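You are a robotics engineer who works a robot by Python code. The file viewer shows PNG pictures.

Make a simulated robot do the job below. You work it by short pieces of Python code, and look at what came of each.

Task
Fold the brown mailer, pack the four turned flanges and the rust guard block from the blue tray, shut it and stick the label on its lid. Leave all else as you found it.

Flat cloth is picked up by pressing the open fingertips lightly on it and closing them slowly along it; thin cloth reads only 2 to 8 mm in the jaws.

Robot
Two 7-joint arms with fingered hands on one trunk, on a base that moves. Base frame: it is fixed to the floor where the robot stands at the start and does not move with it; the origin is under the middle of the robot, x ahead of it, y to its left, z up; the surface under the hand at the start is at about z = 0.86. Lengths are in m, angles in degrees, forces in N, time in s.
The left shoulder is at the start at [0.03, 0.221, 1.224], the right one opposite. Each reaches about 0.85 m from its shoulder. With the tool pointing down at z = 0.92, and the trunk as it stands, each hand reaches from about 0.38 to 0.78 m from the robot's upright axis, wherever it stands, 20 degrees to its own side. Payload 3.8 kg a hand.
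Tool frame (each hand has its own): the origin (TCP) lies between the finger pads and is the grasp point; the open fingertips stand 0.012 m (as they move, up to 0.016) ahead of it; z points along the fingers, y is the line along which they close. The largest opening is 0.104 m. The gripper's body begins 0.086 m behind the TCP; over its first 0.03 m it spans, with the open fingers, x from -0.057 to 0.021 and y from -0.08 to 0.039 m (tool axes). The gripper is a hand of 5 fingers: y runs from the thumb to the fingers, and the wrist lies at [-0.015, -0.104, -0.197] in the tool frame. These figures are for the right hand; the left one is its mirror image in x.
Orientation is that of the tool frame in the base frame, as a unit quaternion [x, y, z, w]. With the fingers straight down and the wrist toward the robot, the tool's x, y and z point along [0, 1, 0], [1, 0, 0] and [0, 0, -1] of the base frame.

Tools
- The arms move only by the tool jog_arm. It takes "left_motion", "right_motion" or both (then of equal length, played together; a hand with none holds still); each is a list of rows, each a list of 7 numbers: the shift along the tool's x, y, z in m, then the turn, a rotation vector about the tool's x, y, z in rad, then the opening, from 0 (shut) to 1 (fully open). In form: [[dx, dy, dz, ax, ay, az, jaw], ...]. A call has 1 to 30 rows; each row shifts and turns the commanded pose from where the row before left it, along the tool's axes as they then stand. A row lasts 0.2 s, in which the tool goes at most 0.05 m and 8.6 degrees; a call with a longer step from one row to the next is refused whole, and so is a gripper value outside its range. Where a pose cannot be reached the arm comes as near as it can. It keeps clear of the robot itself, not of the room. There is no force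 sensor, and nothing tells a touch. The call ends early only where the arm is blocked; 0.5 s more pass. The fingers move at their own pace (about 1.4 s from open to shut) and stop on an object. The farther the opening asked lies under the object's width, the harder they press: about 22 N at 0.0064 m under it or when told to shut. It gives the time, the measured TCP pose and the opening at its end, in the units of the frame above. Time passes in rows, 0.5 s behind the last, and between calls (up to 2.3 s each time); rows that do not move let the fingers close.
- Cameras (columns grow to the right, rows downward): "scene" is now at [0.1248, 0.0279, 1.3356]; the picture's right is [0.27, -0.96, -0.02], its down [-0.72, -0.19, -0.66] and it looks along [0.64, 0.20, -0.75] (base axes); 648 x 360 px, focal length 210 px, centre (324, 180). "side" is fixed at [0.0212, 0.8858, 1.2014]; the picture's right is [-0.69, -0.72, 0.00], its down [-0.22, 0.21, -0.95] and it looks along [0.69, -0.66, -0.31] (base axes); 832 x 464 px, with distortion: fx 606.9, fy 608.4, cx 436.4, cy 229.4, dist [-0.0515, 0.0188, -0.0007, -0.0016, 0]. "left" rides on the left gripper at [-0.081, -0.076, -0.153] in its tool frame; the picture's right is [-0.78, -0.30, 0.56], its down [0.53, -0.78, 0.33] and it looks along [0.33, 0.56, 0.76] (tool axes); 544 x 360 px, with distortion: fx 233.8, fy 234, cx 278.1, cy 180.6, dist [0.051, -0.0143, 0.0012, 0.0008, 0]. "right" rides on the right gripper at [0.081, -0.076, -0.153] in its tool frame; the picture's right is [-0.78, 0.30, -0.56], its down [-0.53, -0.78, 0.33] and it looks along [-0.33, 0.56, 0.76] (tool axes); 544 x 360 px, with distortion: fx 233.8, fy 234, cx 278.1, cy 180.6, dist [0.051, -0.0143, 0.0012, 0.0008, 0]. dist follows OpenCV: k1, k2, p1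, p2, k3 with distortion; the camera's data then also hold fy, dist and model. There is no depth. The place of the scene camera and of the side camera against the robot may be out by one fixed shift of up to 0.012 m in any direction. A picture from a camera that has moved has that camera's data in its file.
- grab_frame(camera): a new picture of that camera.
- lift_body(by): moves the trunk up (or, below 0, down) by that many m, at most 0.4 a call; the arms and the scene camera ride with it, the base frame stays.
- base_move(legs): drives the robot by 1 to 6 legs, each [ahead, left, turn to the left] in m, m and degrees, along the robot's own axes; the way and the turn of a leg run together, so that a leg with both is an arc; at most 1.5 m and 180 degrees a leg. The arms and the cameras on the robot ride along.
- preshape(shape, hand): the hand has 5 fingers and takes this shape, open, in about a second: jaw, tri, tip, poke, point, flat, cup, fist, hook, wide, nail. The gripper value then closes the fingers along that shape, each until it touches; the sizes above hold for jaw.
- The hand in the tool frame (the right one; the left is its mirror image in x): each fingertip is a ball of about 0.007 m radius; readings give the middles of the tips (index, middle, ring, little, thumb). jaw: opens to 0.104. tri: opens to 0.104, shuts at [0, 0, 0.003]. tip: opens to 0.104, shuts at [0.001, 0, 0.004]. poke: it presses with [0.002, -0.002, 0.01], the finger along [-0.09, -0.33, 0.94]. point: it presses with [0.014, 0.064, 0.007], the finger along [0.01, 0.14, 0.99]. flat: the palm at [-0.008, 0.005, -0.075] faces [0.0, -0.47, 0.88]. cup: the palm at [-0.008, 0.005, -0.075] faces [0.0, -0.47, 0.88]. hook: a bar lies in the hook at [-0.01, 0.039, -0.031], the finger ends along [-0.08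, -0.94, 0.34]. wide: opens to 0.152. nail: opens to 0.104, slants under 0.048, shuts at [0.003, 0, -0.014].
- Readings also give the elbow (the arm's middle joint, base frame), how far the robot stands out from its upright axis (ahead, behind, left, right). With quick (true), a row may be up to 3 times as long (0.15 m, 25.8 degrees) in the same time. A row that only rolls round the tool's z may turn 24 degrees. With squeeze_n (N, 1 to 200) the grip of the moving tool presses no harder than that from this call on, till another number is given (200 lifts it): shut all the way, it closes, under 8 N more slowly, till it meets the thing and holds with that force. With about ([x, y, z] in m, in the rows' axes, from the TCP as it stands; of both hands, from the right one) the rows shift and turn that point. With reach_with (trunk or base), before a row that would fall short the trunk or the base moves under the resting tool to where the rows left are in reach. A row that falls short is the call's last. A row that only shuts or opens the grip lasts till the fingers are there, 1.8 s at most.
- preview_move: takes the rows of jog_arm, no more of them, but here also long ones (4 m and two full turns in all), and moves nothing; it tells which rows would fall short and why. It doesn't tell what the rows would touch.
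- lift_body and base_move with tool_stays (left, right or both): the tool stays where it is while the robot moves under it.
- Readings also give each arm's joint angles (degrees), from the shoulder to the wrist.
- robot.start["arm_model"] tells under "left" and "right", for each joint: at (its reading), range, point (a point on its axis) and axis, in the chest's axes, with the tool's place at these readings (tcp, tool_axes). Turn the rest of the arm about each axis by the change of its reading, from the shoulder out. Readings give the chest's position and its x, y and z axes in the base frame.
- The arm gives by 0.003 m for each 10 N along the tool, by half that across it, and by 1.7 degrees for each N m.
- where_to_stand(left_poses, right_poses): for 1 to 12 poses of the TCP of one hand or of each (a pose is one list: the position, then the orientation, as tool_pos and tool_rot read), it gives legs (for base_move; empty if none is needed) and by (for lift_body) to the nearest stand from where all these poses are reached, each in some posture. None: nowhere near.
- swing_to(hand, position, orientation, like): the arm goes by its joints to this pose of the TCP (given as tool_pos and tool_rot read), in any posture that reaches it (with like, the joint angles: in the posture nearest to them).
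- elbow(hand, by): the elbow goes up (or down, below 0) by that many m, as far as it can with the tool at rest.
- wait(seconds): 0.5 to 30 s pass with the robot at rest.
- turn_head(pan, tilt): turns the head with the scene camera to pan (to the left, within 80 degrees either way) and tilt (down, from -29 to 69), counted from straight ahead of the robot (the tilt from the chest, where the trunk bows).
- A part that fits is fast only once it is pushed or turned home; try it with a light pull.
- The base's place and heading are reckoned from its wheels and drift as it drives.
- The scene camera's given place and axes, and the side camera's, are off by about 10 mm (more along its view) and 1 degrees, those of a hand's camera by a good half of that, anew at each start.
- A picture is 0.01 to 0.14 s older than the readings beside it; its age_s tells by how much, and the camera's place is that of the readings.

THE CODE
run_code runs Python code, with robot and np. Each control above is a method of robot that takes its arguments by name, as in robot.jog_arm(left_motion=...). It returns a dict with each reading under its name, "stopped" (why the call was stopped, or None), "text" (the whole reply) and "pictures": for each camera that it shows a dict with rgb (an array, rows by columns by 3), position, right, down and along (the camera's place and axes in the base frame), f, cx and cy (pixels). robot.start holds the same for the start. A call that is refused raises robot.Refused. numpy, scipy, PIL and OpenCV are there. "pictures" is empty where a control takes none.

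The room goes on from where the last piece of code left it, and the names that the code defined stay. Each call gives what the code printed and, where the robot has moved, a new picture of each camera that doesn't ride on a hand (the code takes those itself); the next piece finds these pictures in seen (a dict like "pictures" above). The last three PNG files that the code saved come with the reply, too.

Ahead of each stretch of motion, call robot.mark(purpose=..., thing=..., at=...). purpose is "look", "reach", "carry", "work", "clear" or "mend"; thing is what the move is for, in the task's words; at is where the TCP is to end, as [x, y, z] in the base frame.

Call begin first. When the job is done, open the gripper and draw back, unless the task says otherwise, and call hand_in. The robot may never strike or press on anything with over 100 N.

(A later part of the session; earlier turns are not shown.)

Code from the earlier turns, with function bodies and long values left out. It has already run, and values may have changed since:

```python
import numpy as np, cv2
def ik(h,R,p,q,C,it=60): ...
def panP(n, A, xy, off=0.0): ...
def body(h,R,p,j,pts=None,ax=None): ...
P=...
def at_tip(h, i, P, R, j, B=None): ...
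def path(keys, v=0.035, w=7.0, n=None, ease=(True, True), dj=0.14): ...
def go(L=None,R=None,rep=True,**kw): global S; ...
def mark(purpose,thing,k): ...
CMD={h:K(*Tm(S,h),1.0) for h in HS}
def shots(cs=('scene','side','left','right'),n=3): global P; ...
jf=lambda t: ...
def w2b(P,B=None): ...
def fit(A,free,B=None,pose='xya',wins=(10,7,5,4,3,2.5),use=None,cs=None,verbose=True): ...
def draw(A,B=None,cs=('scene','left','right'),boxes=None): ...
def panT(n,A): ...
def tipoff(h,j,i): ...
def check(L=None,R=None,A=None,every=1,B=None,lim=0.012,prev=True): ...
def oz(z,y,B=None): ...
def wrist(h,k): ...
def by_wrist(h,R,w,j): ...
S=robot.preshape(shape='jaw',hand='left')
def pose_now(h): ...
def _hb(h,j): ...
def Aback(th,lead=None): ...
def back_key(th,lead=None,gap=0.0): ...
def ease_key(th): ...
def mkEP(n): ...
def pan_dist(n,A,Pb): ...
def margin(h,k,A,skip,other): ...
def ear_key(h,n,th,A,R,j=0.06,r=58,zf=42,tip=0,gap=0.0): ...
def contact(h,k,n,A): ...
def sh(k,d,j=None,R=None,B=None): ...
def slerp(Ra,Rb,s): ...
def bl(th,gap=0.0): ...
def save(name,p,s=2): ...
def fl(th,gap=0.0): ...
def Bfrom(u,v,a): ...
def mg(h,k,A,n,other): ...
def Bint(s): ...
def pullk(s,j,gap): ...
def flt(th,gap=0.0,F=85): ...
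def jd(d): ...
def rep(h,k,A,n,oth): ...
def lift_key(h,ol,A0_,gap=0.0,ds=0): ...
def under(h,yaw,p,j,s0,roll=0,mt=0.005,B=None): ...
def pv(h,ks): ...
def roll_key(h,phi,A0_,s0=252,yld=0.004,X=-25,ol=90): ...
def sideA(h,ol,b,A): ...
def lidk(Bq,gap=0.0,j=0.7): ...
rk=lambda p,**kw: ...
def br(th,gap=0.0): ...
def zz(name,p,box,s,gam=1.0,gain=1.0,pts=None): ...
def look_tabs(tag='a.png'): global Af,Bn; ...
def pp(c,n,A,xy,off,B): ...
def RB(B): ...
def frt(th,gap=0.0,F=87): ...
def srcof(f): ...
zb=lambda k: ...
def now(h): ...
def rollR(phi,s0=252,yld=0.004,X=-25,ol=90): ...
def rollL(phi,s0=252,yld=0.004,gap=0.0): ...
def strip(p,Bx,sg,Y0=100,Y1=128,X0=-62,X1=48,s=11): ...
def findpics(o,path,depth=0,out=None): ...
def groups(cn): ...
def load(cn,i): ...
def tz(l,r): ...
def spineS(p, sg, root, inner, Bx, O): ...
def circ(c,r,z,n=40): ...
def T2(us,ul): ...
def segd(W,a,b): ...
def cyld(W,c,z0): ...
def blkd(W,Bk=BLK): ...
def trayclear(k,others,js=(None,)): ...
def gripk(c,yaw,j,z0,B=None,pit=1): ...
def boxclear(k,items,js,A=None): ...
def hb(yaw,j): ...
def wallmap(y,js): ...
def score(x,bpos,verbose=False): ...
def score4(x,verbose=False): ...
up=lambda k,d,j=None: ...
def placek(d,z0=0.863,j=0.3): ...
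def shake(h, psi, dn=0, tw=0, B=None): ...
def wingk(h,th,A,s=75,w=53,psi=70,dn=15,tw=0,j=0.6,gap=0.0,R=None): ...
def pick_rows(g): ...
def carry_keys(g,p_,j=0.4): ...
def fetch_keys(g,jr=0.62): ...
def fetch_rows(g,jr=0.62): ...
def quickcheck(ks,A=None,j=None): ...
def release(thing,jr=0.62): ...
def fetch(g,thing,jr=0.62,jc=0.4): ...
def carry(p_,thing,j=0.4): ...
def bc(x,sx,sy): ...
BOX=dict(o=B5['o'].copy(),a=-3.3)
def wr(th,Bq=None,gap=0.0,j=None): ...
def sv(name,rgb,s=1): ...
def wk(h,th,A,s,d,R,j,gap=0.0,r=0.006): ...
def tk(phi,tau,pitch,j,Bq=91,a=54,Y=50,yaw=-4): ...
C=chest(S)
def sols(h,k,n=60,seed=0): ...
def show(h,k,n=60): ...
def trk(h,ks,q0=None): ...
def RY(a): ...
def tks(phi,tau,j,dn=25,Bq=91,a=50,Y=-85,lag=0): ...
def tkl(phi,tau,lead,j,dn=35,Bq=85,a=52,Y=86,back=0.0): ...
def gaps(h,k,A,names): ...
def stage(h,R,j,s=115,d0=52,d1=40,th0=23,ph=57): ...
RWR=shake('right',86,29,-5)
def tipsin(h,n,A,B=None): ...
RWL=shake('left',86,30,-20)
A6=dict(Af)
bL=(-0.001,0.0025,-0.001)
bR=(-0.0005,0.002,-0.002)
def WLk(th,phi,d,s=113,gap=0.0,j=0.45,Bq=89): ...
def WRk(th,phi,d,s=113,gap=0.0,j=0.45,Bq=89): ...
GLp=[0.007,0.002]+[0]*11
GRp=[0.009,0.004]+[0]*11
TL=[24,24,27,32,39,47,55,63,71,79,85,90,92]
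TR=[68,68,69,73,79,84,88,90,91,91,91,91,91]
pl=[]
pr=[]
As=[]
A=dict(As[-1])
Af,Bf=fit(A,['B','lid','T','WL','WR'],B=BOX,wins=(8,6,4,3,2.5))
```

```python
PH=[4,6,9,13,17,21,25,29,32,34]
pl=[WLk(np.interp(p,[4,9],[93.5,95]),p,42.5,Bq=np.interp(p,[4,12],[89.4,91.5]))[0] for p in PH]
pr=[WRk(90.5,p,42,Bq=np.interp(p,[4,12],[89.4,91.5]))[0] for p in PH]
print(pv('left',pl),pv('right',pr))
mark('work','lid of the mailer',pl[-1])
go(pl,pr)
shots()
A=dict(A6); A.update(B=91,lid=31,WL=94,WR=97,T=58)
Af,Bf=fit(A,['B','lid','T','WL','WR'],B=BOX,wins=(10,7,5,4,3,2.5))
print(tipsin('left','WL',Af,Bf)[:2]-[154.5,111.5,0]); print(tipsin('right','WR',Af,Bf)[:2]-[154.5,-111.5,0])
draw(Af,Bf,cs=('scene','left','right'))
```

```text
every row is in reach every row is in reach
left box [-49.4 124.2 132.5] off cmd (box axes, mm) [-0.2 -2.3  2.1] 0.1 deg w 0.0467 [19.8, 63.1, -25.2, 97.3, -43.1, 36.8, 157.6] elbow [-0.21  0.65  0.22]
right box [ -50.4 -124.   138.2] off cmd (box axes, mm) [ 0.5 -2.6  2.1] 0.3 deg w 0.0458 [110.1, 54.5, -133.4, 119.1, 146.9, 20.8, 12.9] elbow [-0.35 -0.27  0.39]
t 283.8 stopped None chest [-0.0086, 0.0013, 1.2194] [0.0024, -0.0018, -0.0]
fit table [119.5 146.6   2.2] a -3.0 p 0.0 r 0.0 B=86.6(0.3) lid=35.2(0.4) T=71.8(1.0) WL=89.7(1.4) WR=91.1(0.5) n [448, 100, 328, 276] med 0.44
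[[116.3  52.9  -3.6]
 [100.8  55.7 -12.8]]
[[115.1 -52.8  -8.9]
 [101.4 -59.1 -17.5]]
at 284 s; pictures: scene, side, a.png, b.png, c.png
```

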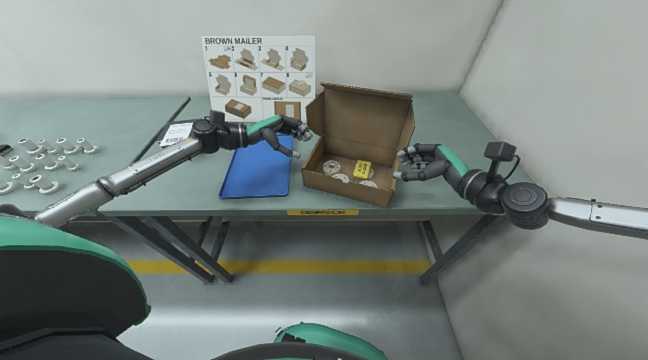

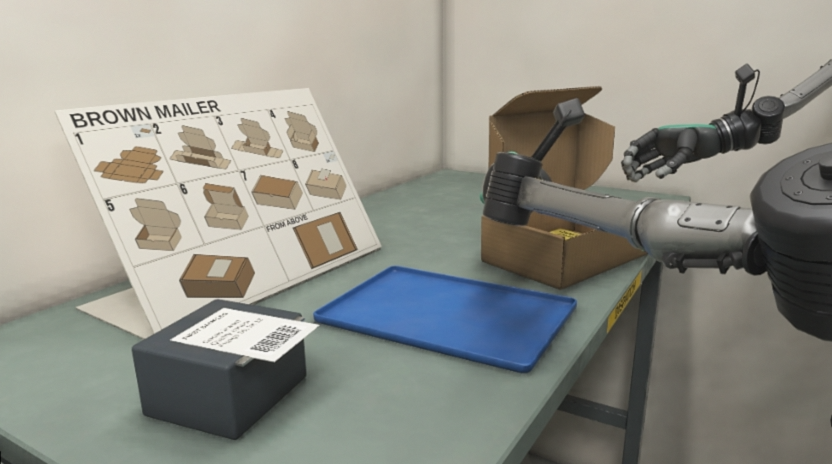

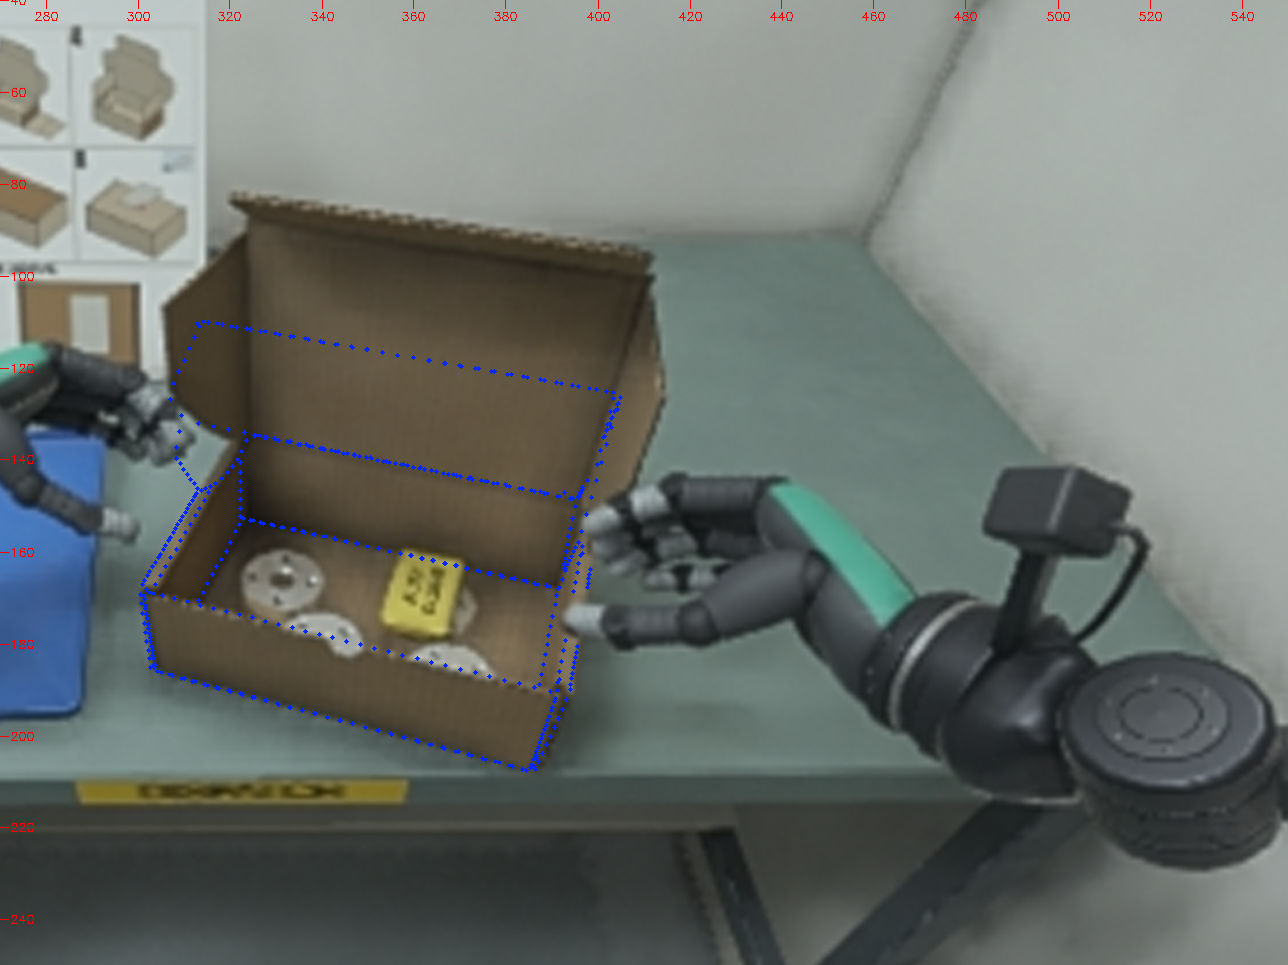

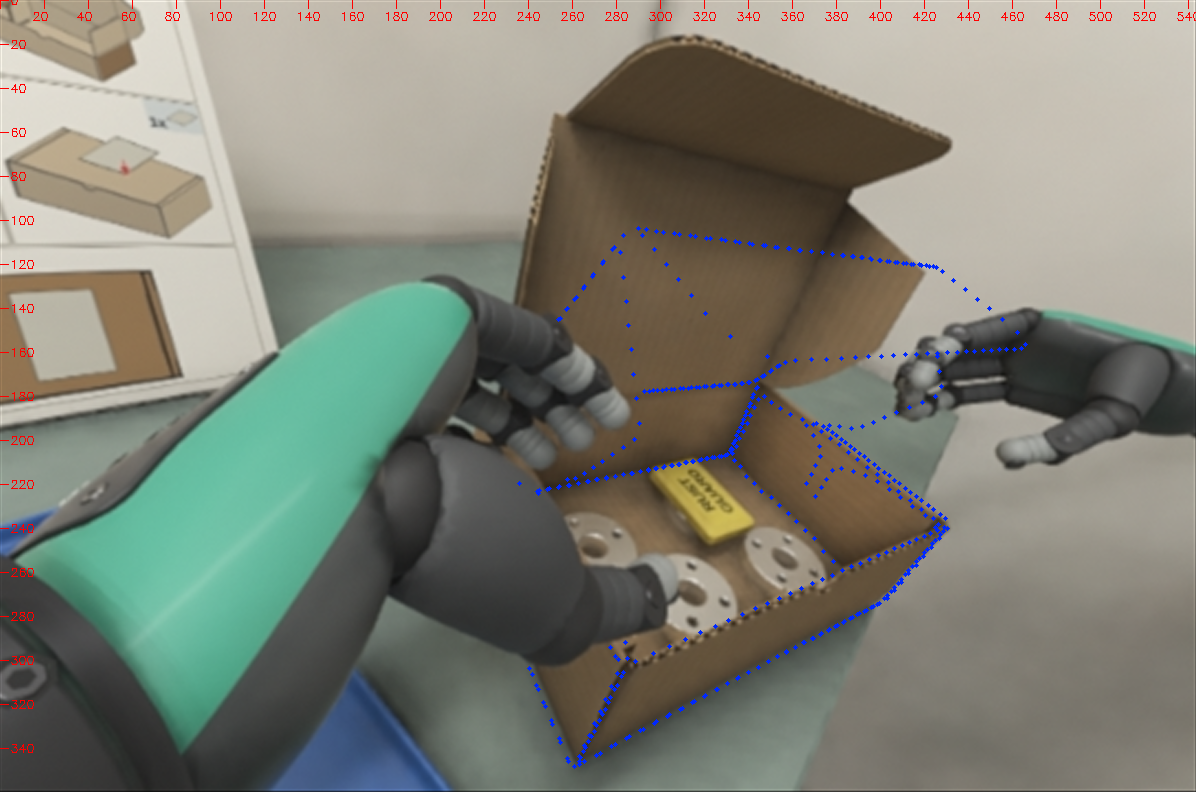

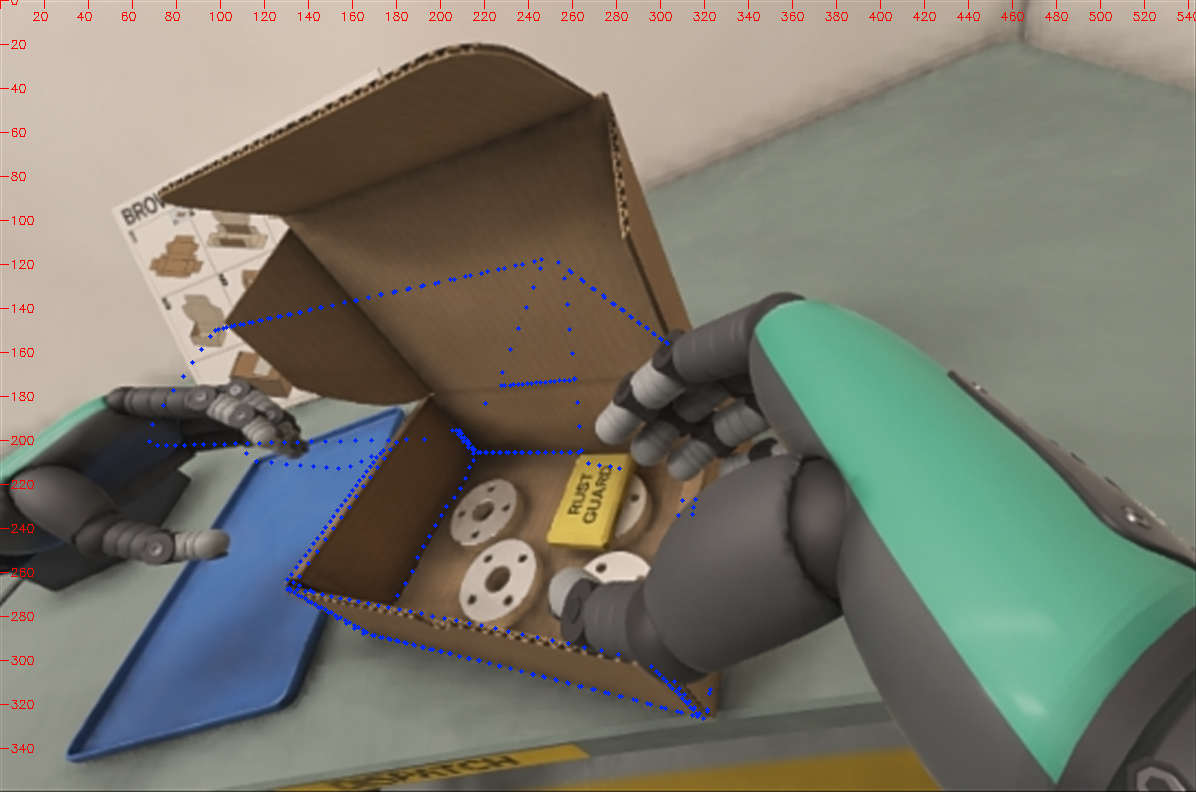

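```python
A=dict(A6); A.update(B=86,lid=3,WL=62,WR=70,T=56)
Af,Bf=fit(A,['B','lid','T','WL','WR'],B=BOX,wins=(10,7,5,4,3,2.5))
A7=dict(Af)
draw(Af,Bf,cs=('scene','left','right'))
def CK(h,th,phi,R0,j,s=118,d=38,Bq=89,gap=0.0,rot=1.0,r=0.0075):
    n='WR' if h=='right' else 'WL'; sg=-1 if h=='right' else 1
    A=dict(A7); A['B']=Bq; A['lid']=phi+90-Bq; A[n]=th
    return at_tip(h,4,panP(n,A,(154.5+s,sg*(111.5+d)),-(0.0022+r+gap)),RY(phi*rot)@R0,j),A
def tipl(h,k,A,n='lid'):
    R,t=panT(n,A); T=w2b(np.array([k[1]+k[0]@tipoff(h,k[2],i) for i in range(5)])); return ((T-t)@R*1000-[154.5,0,0]).round(0)
for h in ('right','left'):
  for psi,dn_,tw in ((110,30,0),(110,40,0),(110,20,0),(110,30,-15),(110,40,-20),(105,45,-25)):
    R0=shake(h,psi,dn_,tw); j=0.36
    ks=[CMD[h],sh(CK(h,70,0,R0,j,gap=0.03)[0],(0,0,0))]+[CK(h,94,p,R0,j)[0] for p in (0,15,30,45,55)]
    o=[trk(h,path(ks[:n])) for n in (3,7)]
    k,A=CK(h,94,0,R0,j)
    print(h,psi,dn_,tw,[(q.round(0).tolist(),round(w,1)) for q,w in o],tipl(h,k,A)[:2].tolist(),pv(h,ks[1:])[:60])
```

```text
fit table [119.1 145.5   2.2] a -3.1 p 0.0 r 0.0 B=86.7(0.2) lid=4.8(0.3) T=54.8(0.2) WL=63.2(0.3) WR=71.3(0.3) n [588, 147, 518, 509] med 0.44
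right 110 30 0 [([73.0, 37.0, -68.0, 71.0, 122.0, -43.0, 13.0], np.float64(0.0)), ([21.0, 36.0, -29.0, 102.0, 118.0, -25.0, -56.0], np.float64(0.0))] [[123.0, -97.0, -10.0], [108.0, -105.0, -13.0]] every row is in reach
right 110 40 0 [([84.0, 39.0, -83.0, 74.0, 121.0, -40.0, 17.0], np.float64(0.0)), ([36.0, 51.0, -54.0, 109.0, 38.0, 2.0, 31.0], np.float64(0.0))] [[122.0, -96.0, -10.0], [109.0, -106.0, -14.0]] every row is in reach
right 110 20 0 [([63.0, 33.0, -54.0, 67.0, 124.0, -47.0, 9.0], np.float64(0.0)), ([21.0, 27.0, -21.0, 93.0, 119.0, -42.0, -56.0], np.float64(0.0))] [[123.0, -98.0, -10.0], [107.0, -103.0, -12.0]] every row is in reach
right 110 30 -15 [([63.0, 32.0, -52.0, 66.0, 121.0, -50.0, -7.0], np.float64(0.0)), ([20.0, 28.0, -22.0, 97.0, 116.0, -42.0, -70.0], np.float64(0.0))] [[134.0, -92.0, -5.0], [120.0, -98.0, -12.0]] every row is in reach
right 110 40 -20 [([69.0, 33.0, -59.0, 68.0, 119.0, -50.0, -10.0], np.float64(0.0)), ([21.0, 36.0, -29.0, 104.0, 115.0, -29.0, -73.0], np.float64(0.0))] [[135.0, -88.0, -1.0], [123.0, -95.0, -10.0]] every row is in reach
right 105 45 -25 [([72.0, 37.0, -64.0, 74.0, 117.0, -44.0, -8.0], np.float64(0.0)), ([19.0, 37.0, -29.0, 107.0, 114.0, -23.0, -79.0], np.float64(0.0))] [[137.0, -88.0, -0.0], [126.0, -96.0, -10.0]] every row is in reach
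left 110 30 0 [([77.0, 37.0, -65.0, 42.0, -45.0, 72.0, 168.0], np.float64(5.0)), ([35.0, 58.0, -42.0, 83.0, -15.0, 49.0, 96.0], np.float64(5.8))] [[123.0, 97.0, -10.0], [108.0, 105.0, -13.0]] left hand would fall short: row 1 (row 1: the arm is stretch
left 110 40 0 [([80.0, 41.0, -70.0, 51.0, -50.0, 66.0, 171.0], np.float64(0.0)), ([30.0, 63.0, -41.0, 93.0, -11.0, 35.0, 88.0], np.float64(0.0))] [[122.0, 96.0, -10.0], [109.0, 106.0, -14.0]] every row is in reach
left 110 20 0 [([75.0, 32.0, -60.0, 32.0, -40.0, 78.0, 167.0], np.float64(14.0)), ([40.0, 51.0, -44.0, 71.0, -17.0, 62.0, 102.0], np.float64(14.8))] [[123.0, 98.0, -10.0], [107.0, 103.0, -12.0]] left hand would fall short: row 1 (row 1: the arm is stretch
left 110 30 -15 [([75.0, 30.0, -53.0, 31.0, -46.0, 81.0, 151.0], np.float64(14.3)), ([32.0, 50.0, -32.0, 77.0, -27.0, 63.0, 91.0], np.float64(15.1))] [[134.0, 92.0, -5.0], [120.0, 98.0, -12.0]] left hand would fall short: row 1 (row 1: the arm is stretch
left 110 40 -20 [([75.0, 33.0, -52.0, 38.0, -53.0, 79.0, 148.0], np.float64(9.3)), ([27.0, 53.0, -28.0, 86.0, -31.0, 54.0, 85.0], np.float64(9.3))] [[135.0, 88.0, -1.0], [123.0, 95.0, -10.0]] left hand would fall short: row 1 (row 1: the arm is stretch
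left 105 45 -25 [([72.0, 38.0, -52.0, 49.0, -55.0, 72.0, 149.0], np.float64(0.0)), ([21.0, 53.0, -23.0, 91.0, -30.0, 49.0, 79.0], np.float64(0.0))] [[137.0, 88.0, -0.0], [126.0, 96.0, -10.0]] every row is in reach
at 284 s; pictures: scene, side, a.png, b.png, c.png
```

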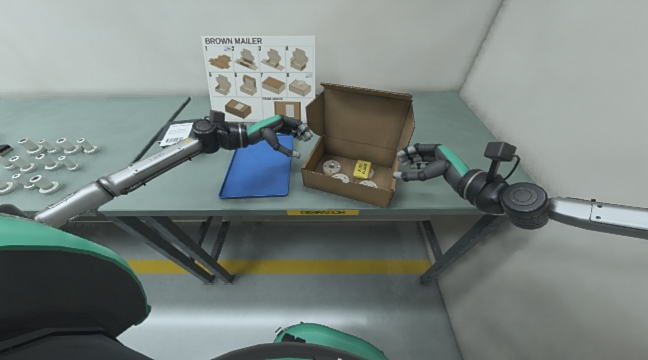

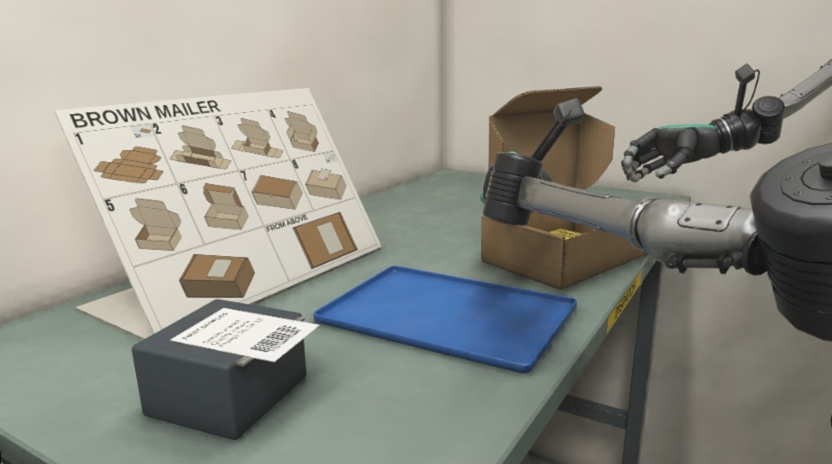

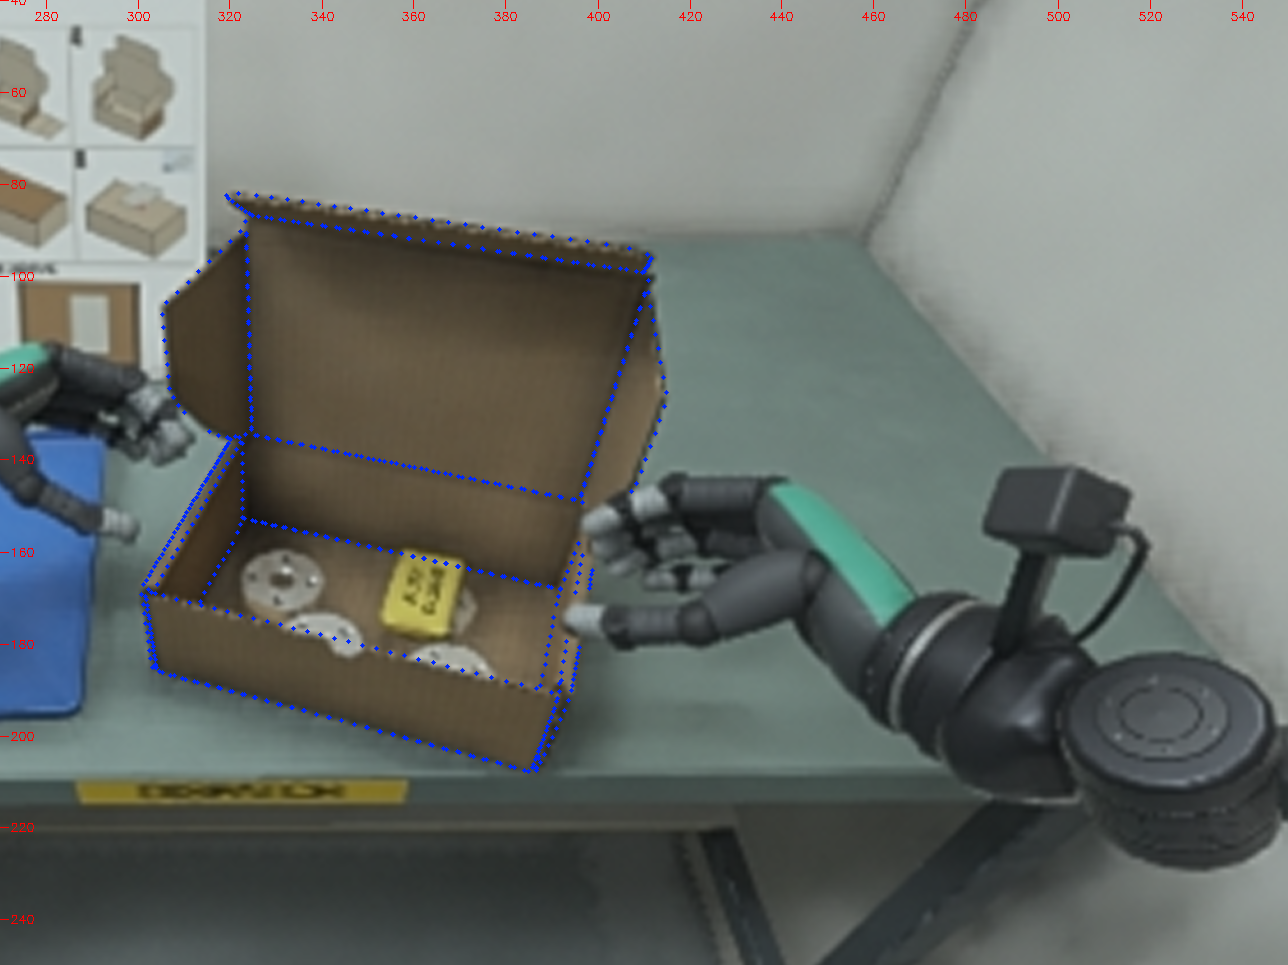

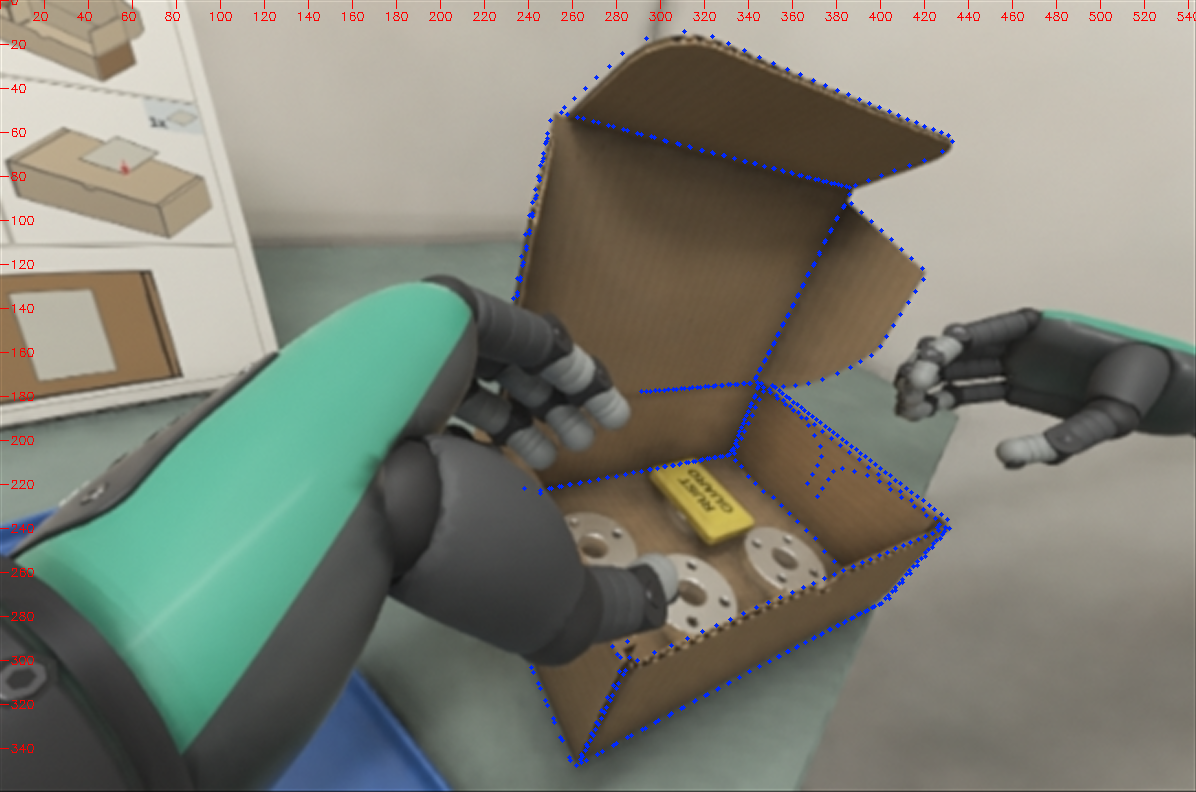

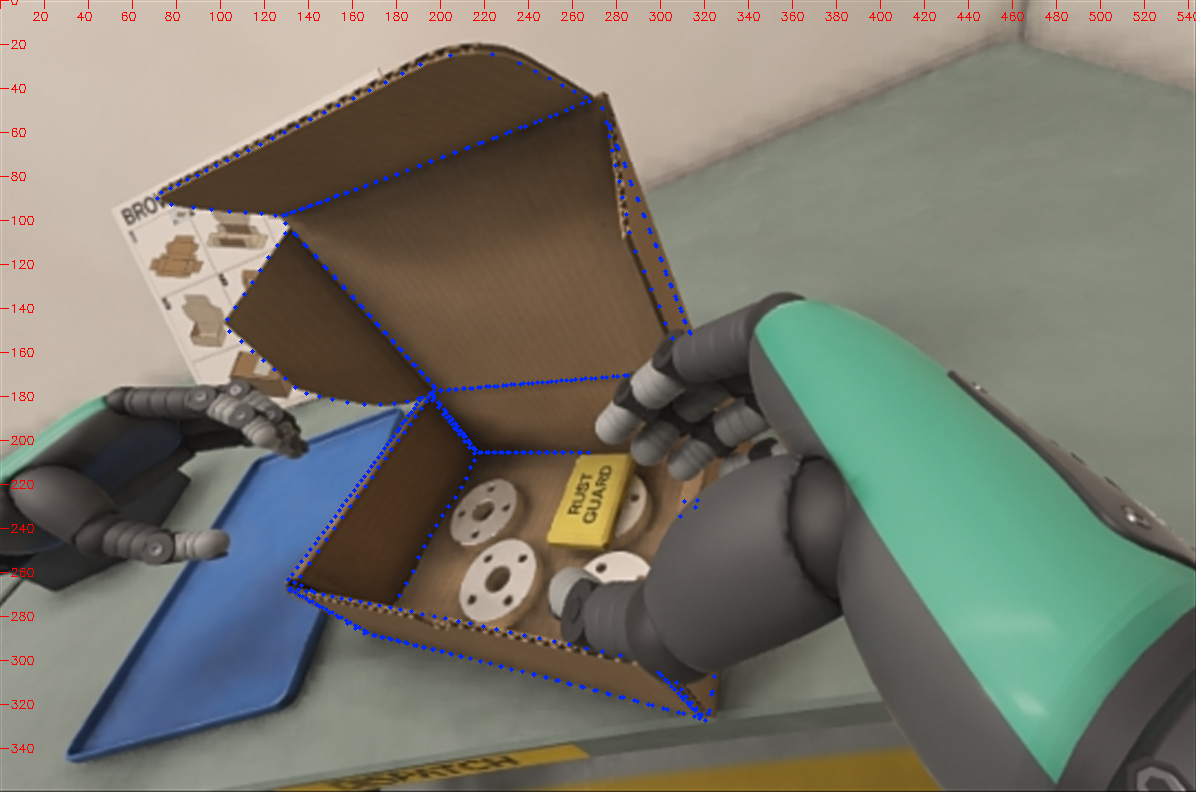

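```python
def jfit(h,R0,s,d,target=-0.0080):
    best=None
    for j in np.arange(0.2,0.8,0.005):
        k,A=CK(h,94,0,R0,j,s,d,r=0.0085); R,t=panT('lid',A); z=((w2b(np.array([k[1]+k[0]@tipoff(h,j,0)]))-t)@R)[0,2]
        if best is None or abs(z-target)<best[0]: best=(abs(z-target),j)
    return best[1]
def cg(h,k,A,q):
    W,lab=body(h,*k,q); Pb=w2b(W[:,:3]); sd='L' if h=='left' else 'R'; out=[]
    for n in ('W'+sd,'lid','T','S'+sd,'O'+sd,'F'):
        d=pan_dist(n,A,Pb)-W[:,3]
        if n[0]=='W': d=np.where([l=='thumb_tip' for l in lab],1,d)
        if n=='lid': d=np.where([l=='index_tip' for l in lab],1,d)
        i=d.argmin()
        if d[i]<0.02: out.append('%s/%s %.0f'%(n,lab[i],d[i]*1000))
    out.append('zmin %.0f'%((Pb[:,2]-W[:,3]).min()*1000))
    return out
for h,opts in (('right',((110,35,-8),(112,30,-10),(108,38,-15))),('left',((106,45,-20),(108,42,-10),(110,48,-18)))):
  for o in opts:
    R0=shake(h,*o); s=114; j=jfit(h,R0,s,38)
    k,A=CK(h,94,0,R0,j,s,r=0.0085); print(h,o,'j %.2f'%j,tipl(h,k,A)[:3].tolist())
    q=trk(h,path([CMD[h],CK(h,66,0,R0,j,s,gap=0.025)[0],k]))[0]
    for p in (0,28,55):
        k,A=CK(h,94,p,R0,j,s,r=0.0085,Bq=91); q,e,er,pts=ik(h,k[0],k[1],q,C,60)
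        print('    ',p,q.round(0),round(e*1000),cg(h,k,A,pts))
```

```text
right (110, 35, -8) j 0.37 [[124.0, -94.0, -8.0], [110.0, -102.0, -14.0], [99.0, -112.0, -21.0]]
     0 [ 69.  36. -61.  71. 117. -46.   5.] 0 ['WR/index 6', 'lid/index 4', 'T/index 15', 'zmin 163']
     28 [ 50.  46. -52.  96. 110. -26. -15.] 0 ['WR/index 6', 'lid/index 4', 'T/index 15', 'zmin 148']
     55 [ 20.  34. -28. 103. 114. -27. -62.] 0 ['WR/index 6', 'lid/index 4', 'T/index 15', 'zmin 68']
right (112, 30, -10) j 0.39 [[127.0, -92.0, -8.0], [112.0, -98.0, -14.0], [100.0, -107.0, -22.0]]
     0 [ 63.  31. -50.  66. 117. -53.  -1.] 0 ['WR/index 8', 'lid/index 4', 'T/index 15', 'zmin 162']
     28 [ 43.  38. -39.  91. 112. -38. -23.] 0 ['WR/index 8', 'lid/index 4', 'T/index 15', 'zmin 125']
     55 [ 21.  29. -23.  98. 114. -39. -64.] 0 ['WR/index 8', 'lid/index 4', 'T/index 15', 'zmin 59']
right (108, 38, -15) j 0.40 [[129.0, -91.0, -8.0], [116.0, -99.0, -15.0], [106.0, -109.0, -24.0]]
     0 [ 68.  35. -59.  72. 115. -46.  -1.] 0 ['WR/index 7', 'lid/index 3', 'T/index 10', 'zmin 171']
     28 [ 48.  45. -50.  97. 109. -26. -21.] 0 ['WR/index 7', 'lid/index 3', 'T/index 10', 'zmin 148']
     55 [ 18.  33. -26. 103. 114. -29. -69.] 0 ['WR/index 7', 'lid/index 3', 'T/index 10', 'zmin 63']
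left (106, 45, -20) j 0.43 [[132.0, 87.0, -8.0], [120.0, 96.0, -17.0], [112.0, 107.0, -27.0]]
     0 [ 76.  40. -62.  51. -50.  68. 152.] 0 ['WL/index 8', 'lid/index 2', 'T/index 6', 'zmin 179']
     28 [ 53.  59. -51.  84. -37.  46. 123.] 0 ['WL/index 8', 'lid/index 2', 'T/index 6', 'zmin 148']
     55 [ 24.  58. -31.  92. -21.  44.  77.] 0 ['WL/index 8', 'lid/index 2', 'T/index 6', 'zmin 82']
left (108, 42, -10) j 0.38 [[125.0, 93.0, -8.0], [112.0, 103.0, -14.0], [103.0, 114.0, -22.0]]
     0 [ 79.  42. -70.  52. -45.  65. 160.] 0 ['WL/index 7', 'lid/index 3', 'T/index 12', 'zmin 168']
     28 [ 59.  61. -61.  84. -32.  42. 129.] 0 ['WL/index 7', 'lid/index 3', 'T/index 12', 'zmin 148']
     55 [ 29.  62. -39.  92. -12.  40.  80.] 0 ['WL/index 7', 'lid/index 3', 'T/index 12', 'zmin 81']
left (110, 48, -18) j 0.44 [[130.0, 83.0, -8.0], [118.0, 92.0, -17.0], [111.0, 103.0, -28.0]]
     0 [ 78.  38. -63.  47. -52.  71. 151.] 0 ['WL/thumb 10', 'lid/index 2', 'T/index 7', 'zmin 178']
     28 [ 57.  59. -54.  85. -41.  46. 126.] 0 ['WL/thumb 10', 'lid/index 2', 'T/index 7', 'zmin 148']
     55 [ 26.  60. -33.  95. -23.  39.  78.] 0 ['WL/thumb 10', 'lid/index 2', 'T/index 7', 'zmin 95']
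at 284 s; pictures: none, as the robot has not moved
```

```python
R0R=shake('right',110,36,-10); R0L=shake('left',108,43,-14)
jR=jfit('right',R0R,114,38); jL=jfit('left',R0L,114,38); print(jR,jL)
R0={'right':R0R,'left':R0L}; JJ={'right':jR,'left':jL}; BB={'right':bR,'left':bL}
def CKb(h,th,phi,gap=0.0,Bq=88,d=38,s=114):
    k,A=CK(h,th,phi,R0[h],JJ[h],s,d,Bq,gap,r=0.0085); return sh(k,BB[h]),A
KK={}
for h,th in (('left',63),('right',71)):
    sg=1 if h=='left' else -1
    ka=CKb(h,th,1.5,gap=0.010)[0]; k0=CMD[h]
    KK[h]=[k0,sh(k0,(0.018,sg*0.040,0.020),0.42,slerp(k0[0],ka[0],0.35)),sh(ka,(-0.035,sg*0.028,-0.004),None,slerp(k0[0],ka[0],0.8)),ka]
    print(h,[(w2b(k[1])*1000).round(0) for k in KK[h]])
pl=path(KK['left'],n=9); pr=path(KK['right'],n=9)
check(pl,pr,A7,lim=0.016)
```

```text
0.38000000000000017 0.3950000000000002
left [array([-49., 126., 130.]), array([-31., 166., 150.]), array([ 44., 167., 190.]), array([ 79., 139., 194.])]
right [array([ -51., -121.,  136.]), array([ -33., -161.,  156.]), array([  39., -160.,  187.]), array([  74., -132.,  191.])]
0 l [-47. 139. 135.] j0.44 [ 23.  64. -27.  94. -42.  40. 156.]  
0 r [ -49. -133.  140.] j0.44 [ 108.   58. -131.  118.  142.   16.   14.]  
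1 l [-40. 159. 143.] j0.43 [ 29.  64. -30.  89. -42.  47. 156.]  
1 r [ -42. -152.  148.] j0.43 [ 102.   63. -122.  115.  132.    6.   18.]  
2 l [-28. 167. 153.] j0.42 [ 37.  62. -34.  84. -45.  53. 157.]  
2 r [ -31. -161.  157.] j0.42 [  87.   66. -102.  111.  125.   -6.   18.]  
3 l [ -9. 167. 166.] j0.41 [ 46.  59. -38.  77. -48.  58. 159.]  WL/index_tip 6
3 r [ -14. -162.  168.] j0.40 [ 79.  63. -89. 105. 128. -16.  12.]  WR/index_tip 10
4 l [ 14. 167. 178.] j0.40 [ 55.  54. -42.  69. -52.  64. 159.]  WL/index_tip 8
4 r [   9. -161.  178.] j0.39 [ 76.  58. -82.  97. 131. -24.   6.]  WR/index_tip 11
5 l [ 36. 167. 188.] j0.40 [ 63.  48. -45.  59. -54.  69. 157.]  
5 r [  33. -160.  186.] j0.38 [ 75.  53. -77.  88. 132. -32.   1.]  WR/index_tip 16
6 l [ 55. 162. 191.] j0.40 [ 69.  42. -48.  49. -56.  73. 155.]  
6 r [  52. -154.  189.] j0.38 [ 75.  47. -74.  79. 132. -38.  -3.]  WR/index_tip 15
7 l [ 71. 148. 193.] j0.40 [ 74.  37. -51.  41. -58.  76. 153.]  lid/index_tip 13, WL/index_tip 13
7 r [  67. -140.  191.] j0.38 [ 75.  42. -73.  72. 131. -42.  -5.]  lid/index_tip 6, WR/index_tip 6
8 l [ 79. 139. 194.] j0.40 [ 76.  34. -52.  36. -58.  77. 151.]  lid/index_tip 12, WL/index_tip 12
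8 r [  74. -132.  191.] j0.38 [ 75.  39. -71.  68. 130. -44.  -6.]  lid/index_tip 6, WR/index_tip 6
every row is in reach
at 284 s; pictures: scene, side
```

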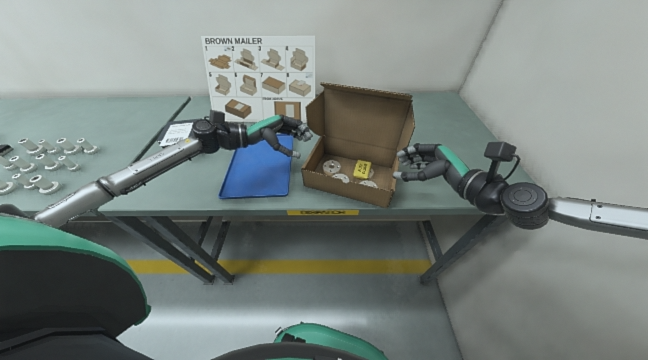

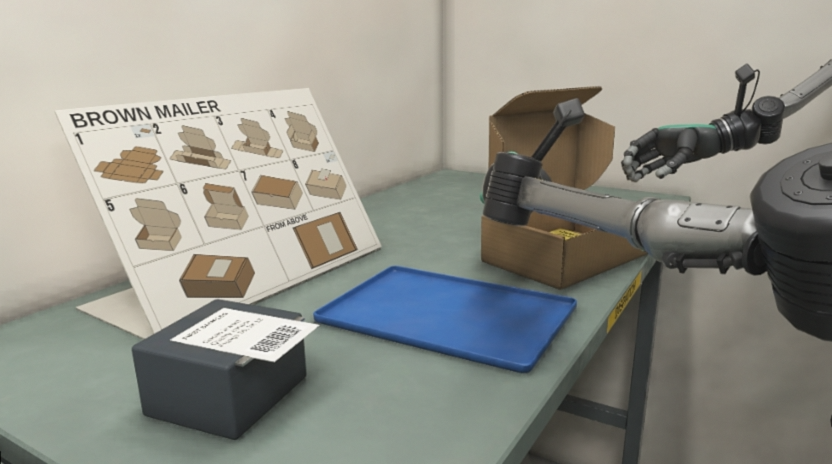

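```python
for h,th in (('left',63),('right',71)):
    sg=1 if h=='left' else -1
    ka=CKb(h,th,1.5,gap=0.012)[0]; k0=CMD[h]
    KK[h]=[k0,sh(k0,(0.016,sg*0.046,0.020),0.42,slerp(k0[0],ka[0],0.35)),sh(ka,(-0.024,sg*0.028,-0.003),None,slerp(k0[0],ka[0],0.8)),ka]
pl=path(KK['left'],n=10); pr=path(KK['right'],n=10)
for tl,tr,g in ((64,71,0.004),(69,73,0),(78,79,0),(86,85,0),(92,90,0),(94,91,0)):
    pl.append(CKb('left',tl,2,gap=g)[0]); pr.append(CKb('right',tr,2,gap=g)[0])
check(pl[:11],pr[:11],A7,lim=0.009,prev=False,every=1)
print(pv('left',pl),pv('right',pr))
mark('mend','lid and wings of the mailer',pl[-1])
go(pl,pr)
shots()
A=dict(A7); A.update(B=88,lid=4,WL=93,WR=94)
Af,Bf=fit(A,['B','lid','T','WL','WR'],B=BOX,wins=(8,6,4,3,2.5))
def tr_(Af,Bf):
    for h,n,sg in (('left','WL',1),('right','WR',-1)):
        print(h,'thumb on wing',tipsin(h,n,Af,Bf)[4]-[154.5,sg*111.5,0],'index on lid',tipsin(h,'lid',Af,Bf)[0]-[154.5,0,0])
tr_(Af,Bf)
draw(Af,Bf,cs=('scene','left','right'))
```

```text
0 l [-48. 138. 134.] j0.44 [ 22.  64. -27.  95. -41.  40. 156.]  
0 r [ -50. -133.  140.] j0.44 [ 108.   58. -131.  118.  142.   17.   14.]  
1 l [-43. 159. 141.] j0.43 [ 28.  65. -29.  90. -41.  46. 155.]  
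1 r [ -45. -154.  147.] j0.43 [ 104.   63. -124.  116.  133.    7.   18.]  
2 l [-35. 172. 149.] j0.42 [ 34.  64. -32.  85. -43.  52. 156.]  
2 r [ -37. -167.  155.] j0.42 [  89.   67. -104.  112.  125.   -5.   19.]  
3 l [-20. 173. 159.] j0.41 [ 42.  61. -36.  80. -46.  56. 157.]  
3 r [ -25. -167.  163.] j0.41 [ 81.  65. -93. 108. 127. -12.  14.]  
4 l [  0. 173. 170.] j0.41 [ 50.  57. -40.  73. -49.  60. 158.]  WL/index_tip 9
4 r [  -5. -165.  172.] j0.40 [ 77.  62. -86. 102. 129. -19.   9.]  
5 l [ 23. 172. 180.] j0.40 [ 58.  52. -43.  65. -52.  65. 158.]  
5 r [  18. -164.  180.] j0.39 [ 76.  57. -81.  94. 131. -26.   5.]  
6 l [ 45. 170. 188.] j0.40 [ 65.  46. -46.  55. -54.  70. 156.]  
6 r [  41. -162.  186.] j0.38 [ 75.  52. -77.  86. 132. -32.   1.]  
7 l [ 62. 165. 192.] j0.40 [ 71.  41. -49.  46. -56.  74. 153.]  
7 r [  58. -158.  189.] j0.38 [ 75.  47. -74.  78. 132. -38.  -3.]  
8 l [ 74. 150. 193.] j0.40 [ 75.  36. -51.  39. -57.  76. 152.]  
8 r [  70. -143.  191.] j0.38 [ 75.  42. -72.  72. 131. -43.  -5.]  
9 l [ 80. 140. 194.] j0.40 [ 77.  33. -53.  35. -58.  77. 151.]  
9 r [  75. -133.  191.] j0.38 [ 75.  39. -71.  68. 130. -45.  -6.]  lid/index_tip 7, WR/index_tip 7
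10 l [ 74. 133. 193.] j0.40 [ 75.  36. -53.  42. -57.  74. 153.]  lid/index_tip 6, WL/thumb_tip 6
10 r [  71. -126.  191.] j0.38 [ 74.  39. -70.  70. 129. -44.  -5.]  lid/index_tip 3, WR/thumb_tip 3
every row is in reach every row is in reach
left box [ 64.1 111.2 194.6] off cmd (box axes, mm) [0.8 0.3 1.6] 0.4 deg w 0.0419 [67.9, 36.1, -44.2, 50.4, -64.6, 72.8, 157.6] elbow [-0.08  0.51  0.27]
right box [  66.5 -110.2  192.4] off cmd (box axes, mm) [ 2.1 -0.6  1.8] 0.1 deg w 0.0395 [79.0, 38.7, -79.4, 71.0, 135.9, -38.7, -7.3] elbow [-0.28 -0.22  0.31]
t 287.5 stopped None chest [-0.0102, 0.0007, 1.2266] [0.0024, -0.0018, -0.0]
fit table [119.8 146.1   2.2] a -2.9 p 0.0 r 0.0 B=90.5(0.2) lid=1.0(0.2) T=59.1(0.3) WL=83.1(0.4) WR=89.6(0.4) n [623, 475, 415, 420] med 0.54
left thumb on wing [112.8  39.2  -8.5] index on lid [127.4  93.4  -9.3]
right thumb on wing [112.4 -36.9 -10.3] index on lid [125.2 -92.8 -11.1]
at 288 s; pictures: scene, side, a.png, b.png, c.png
```

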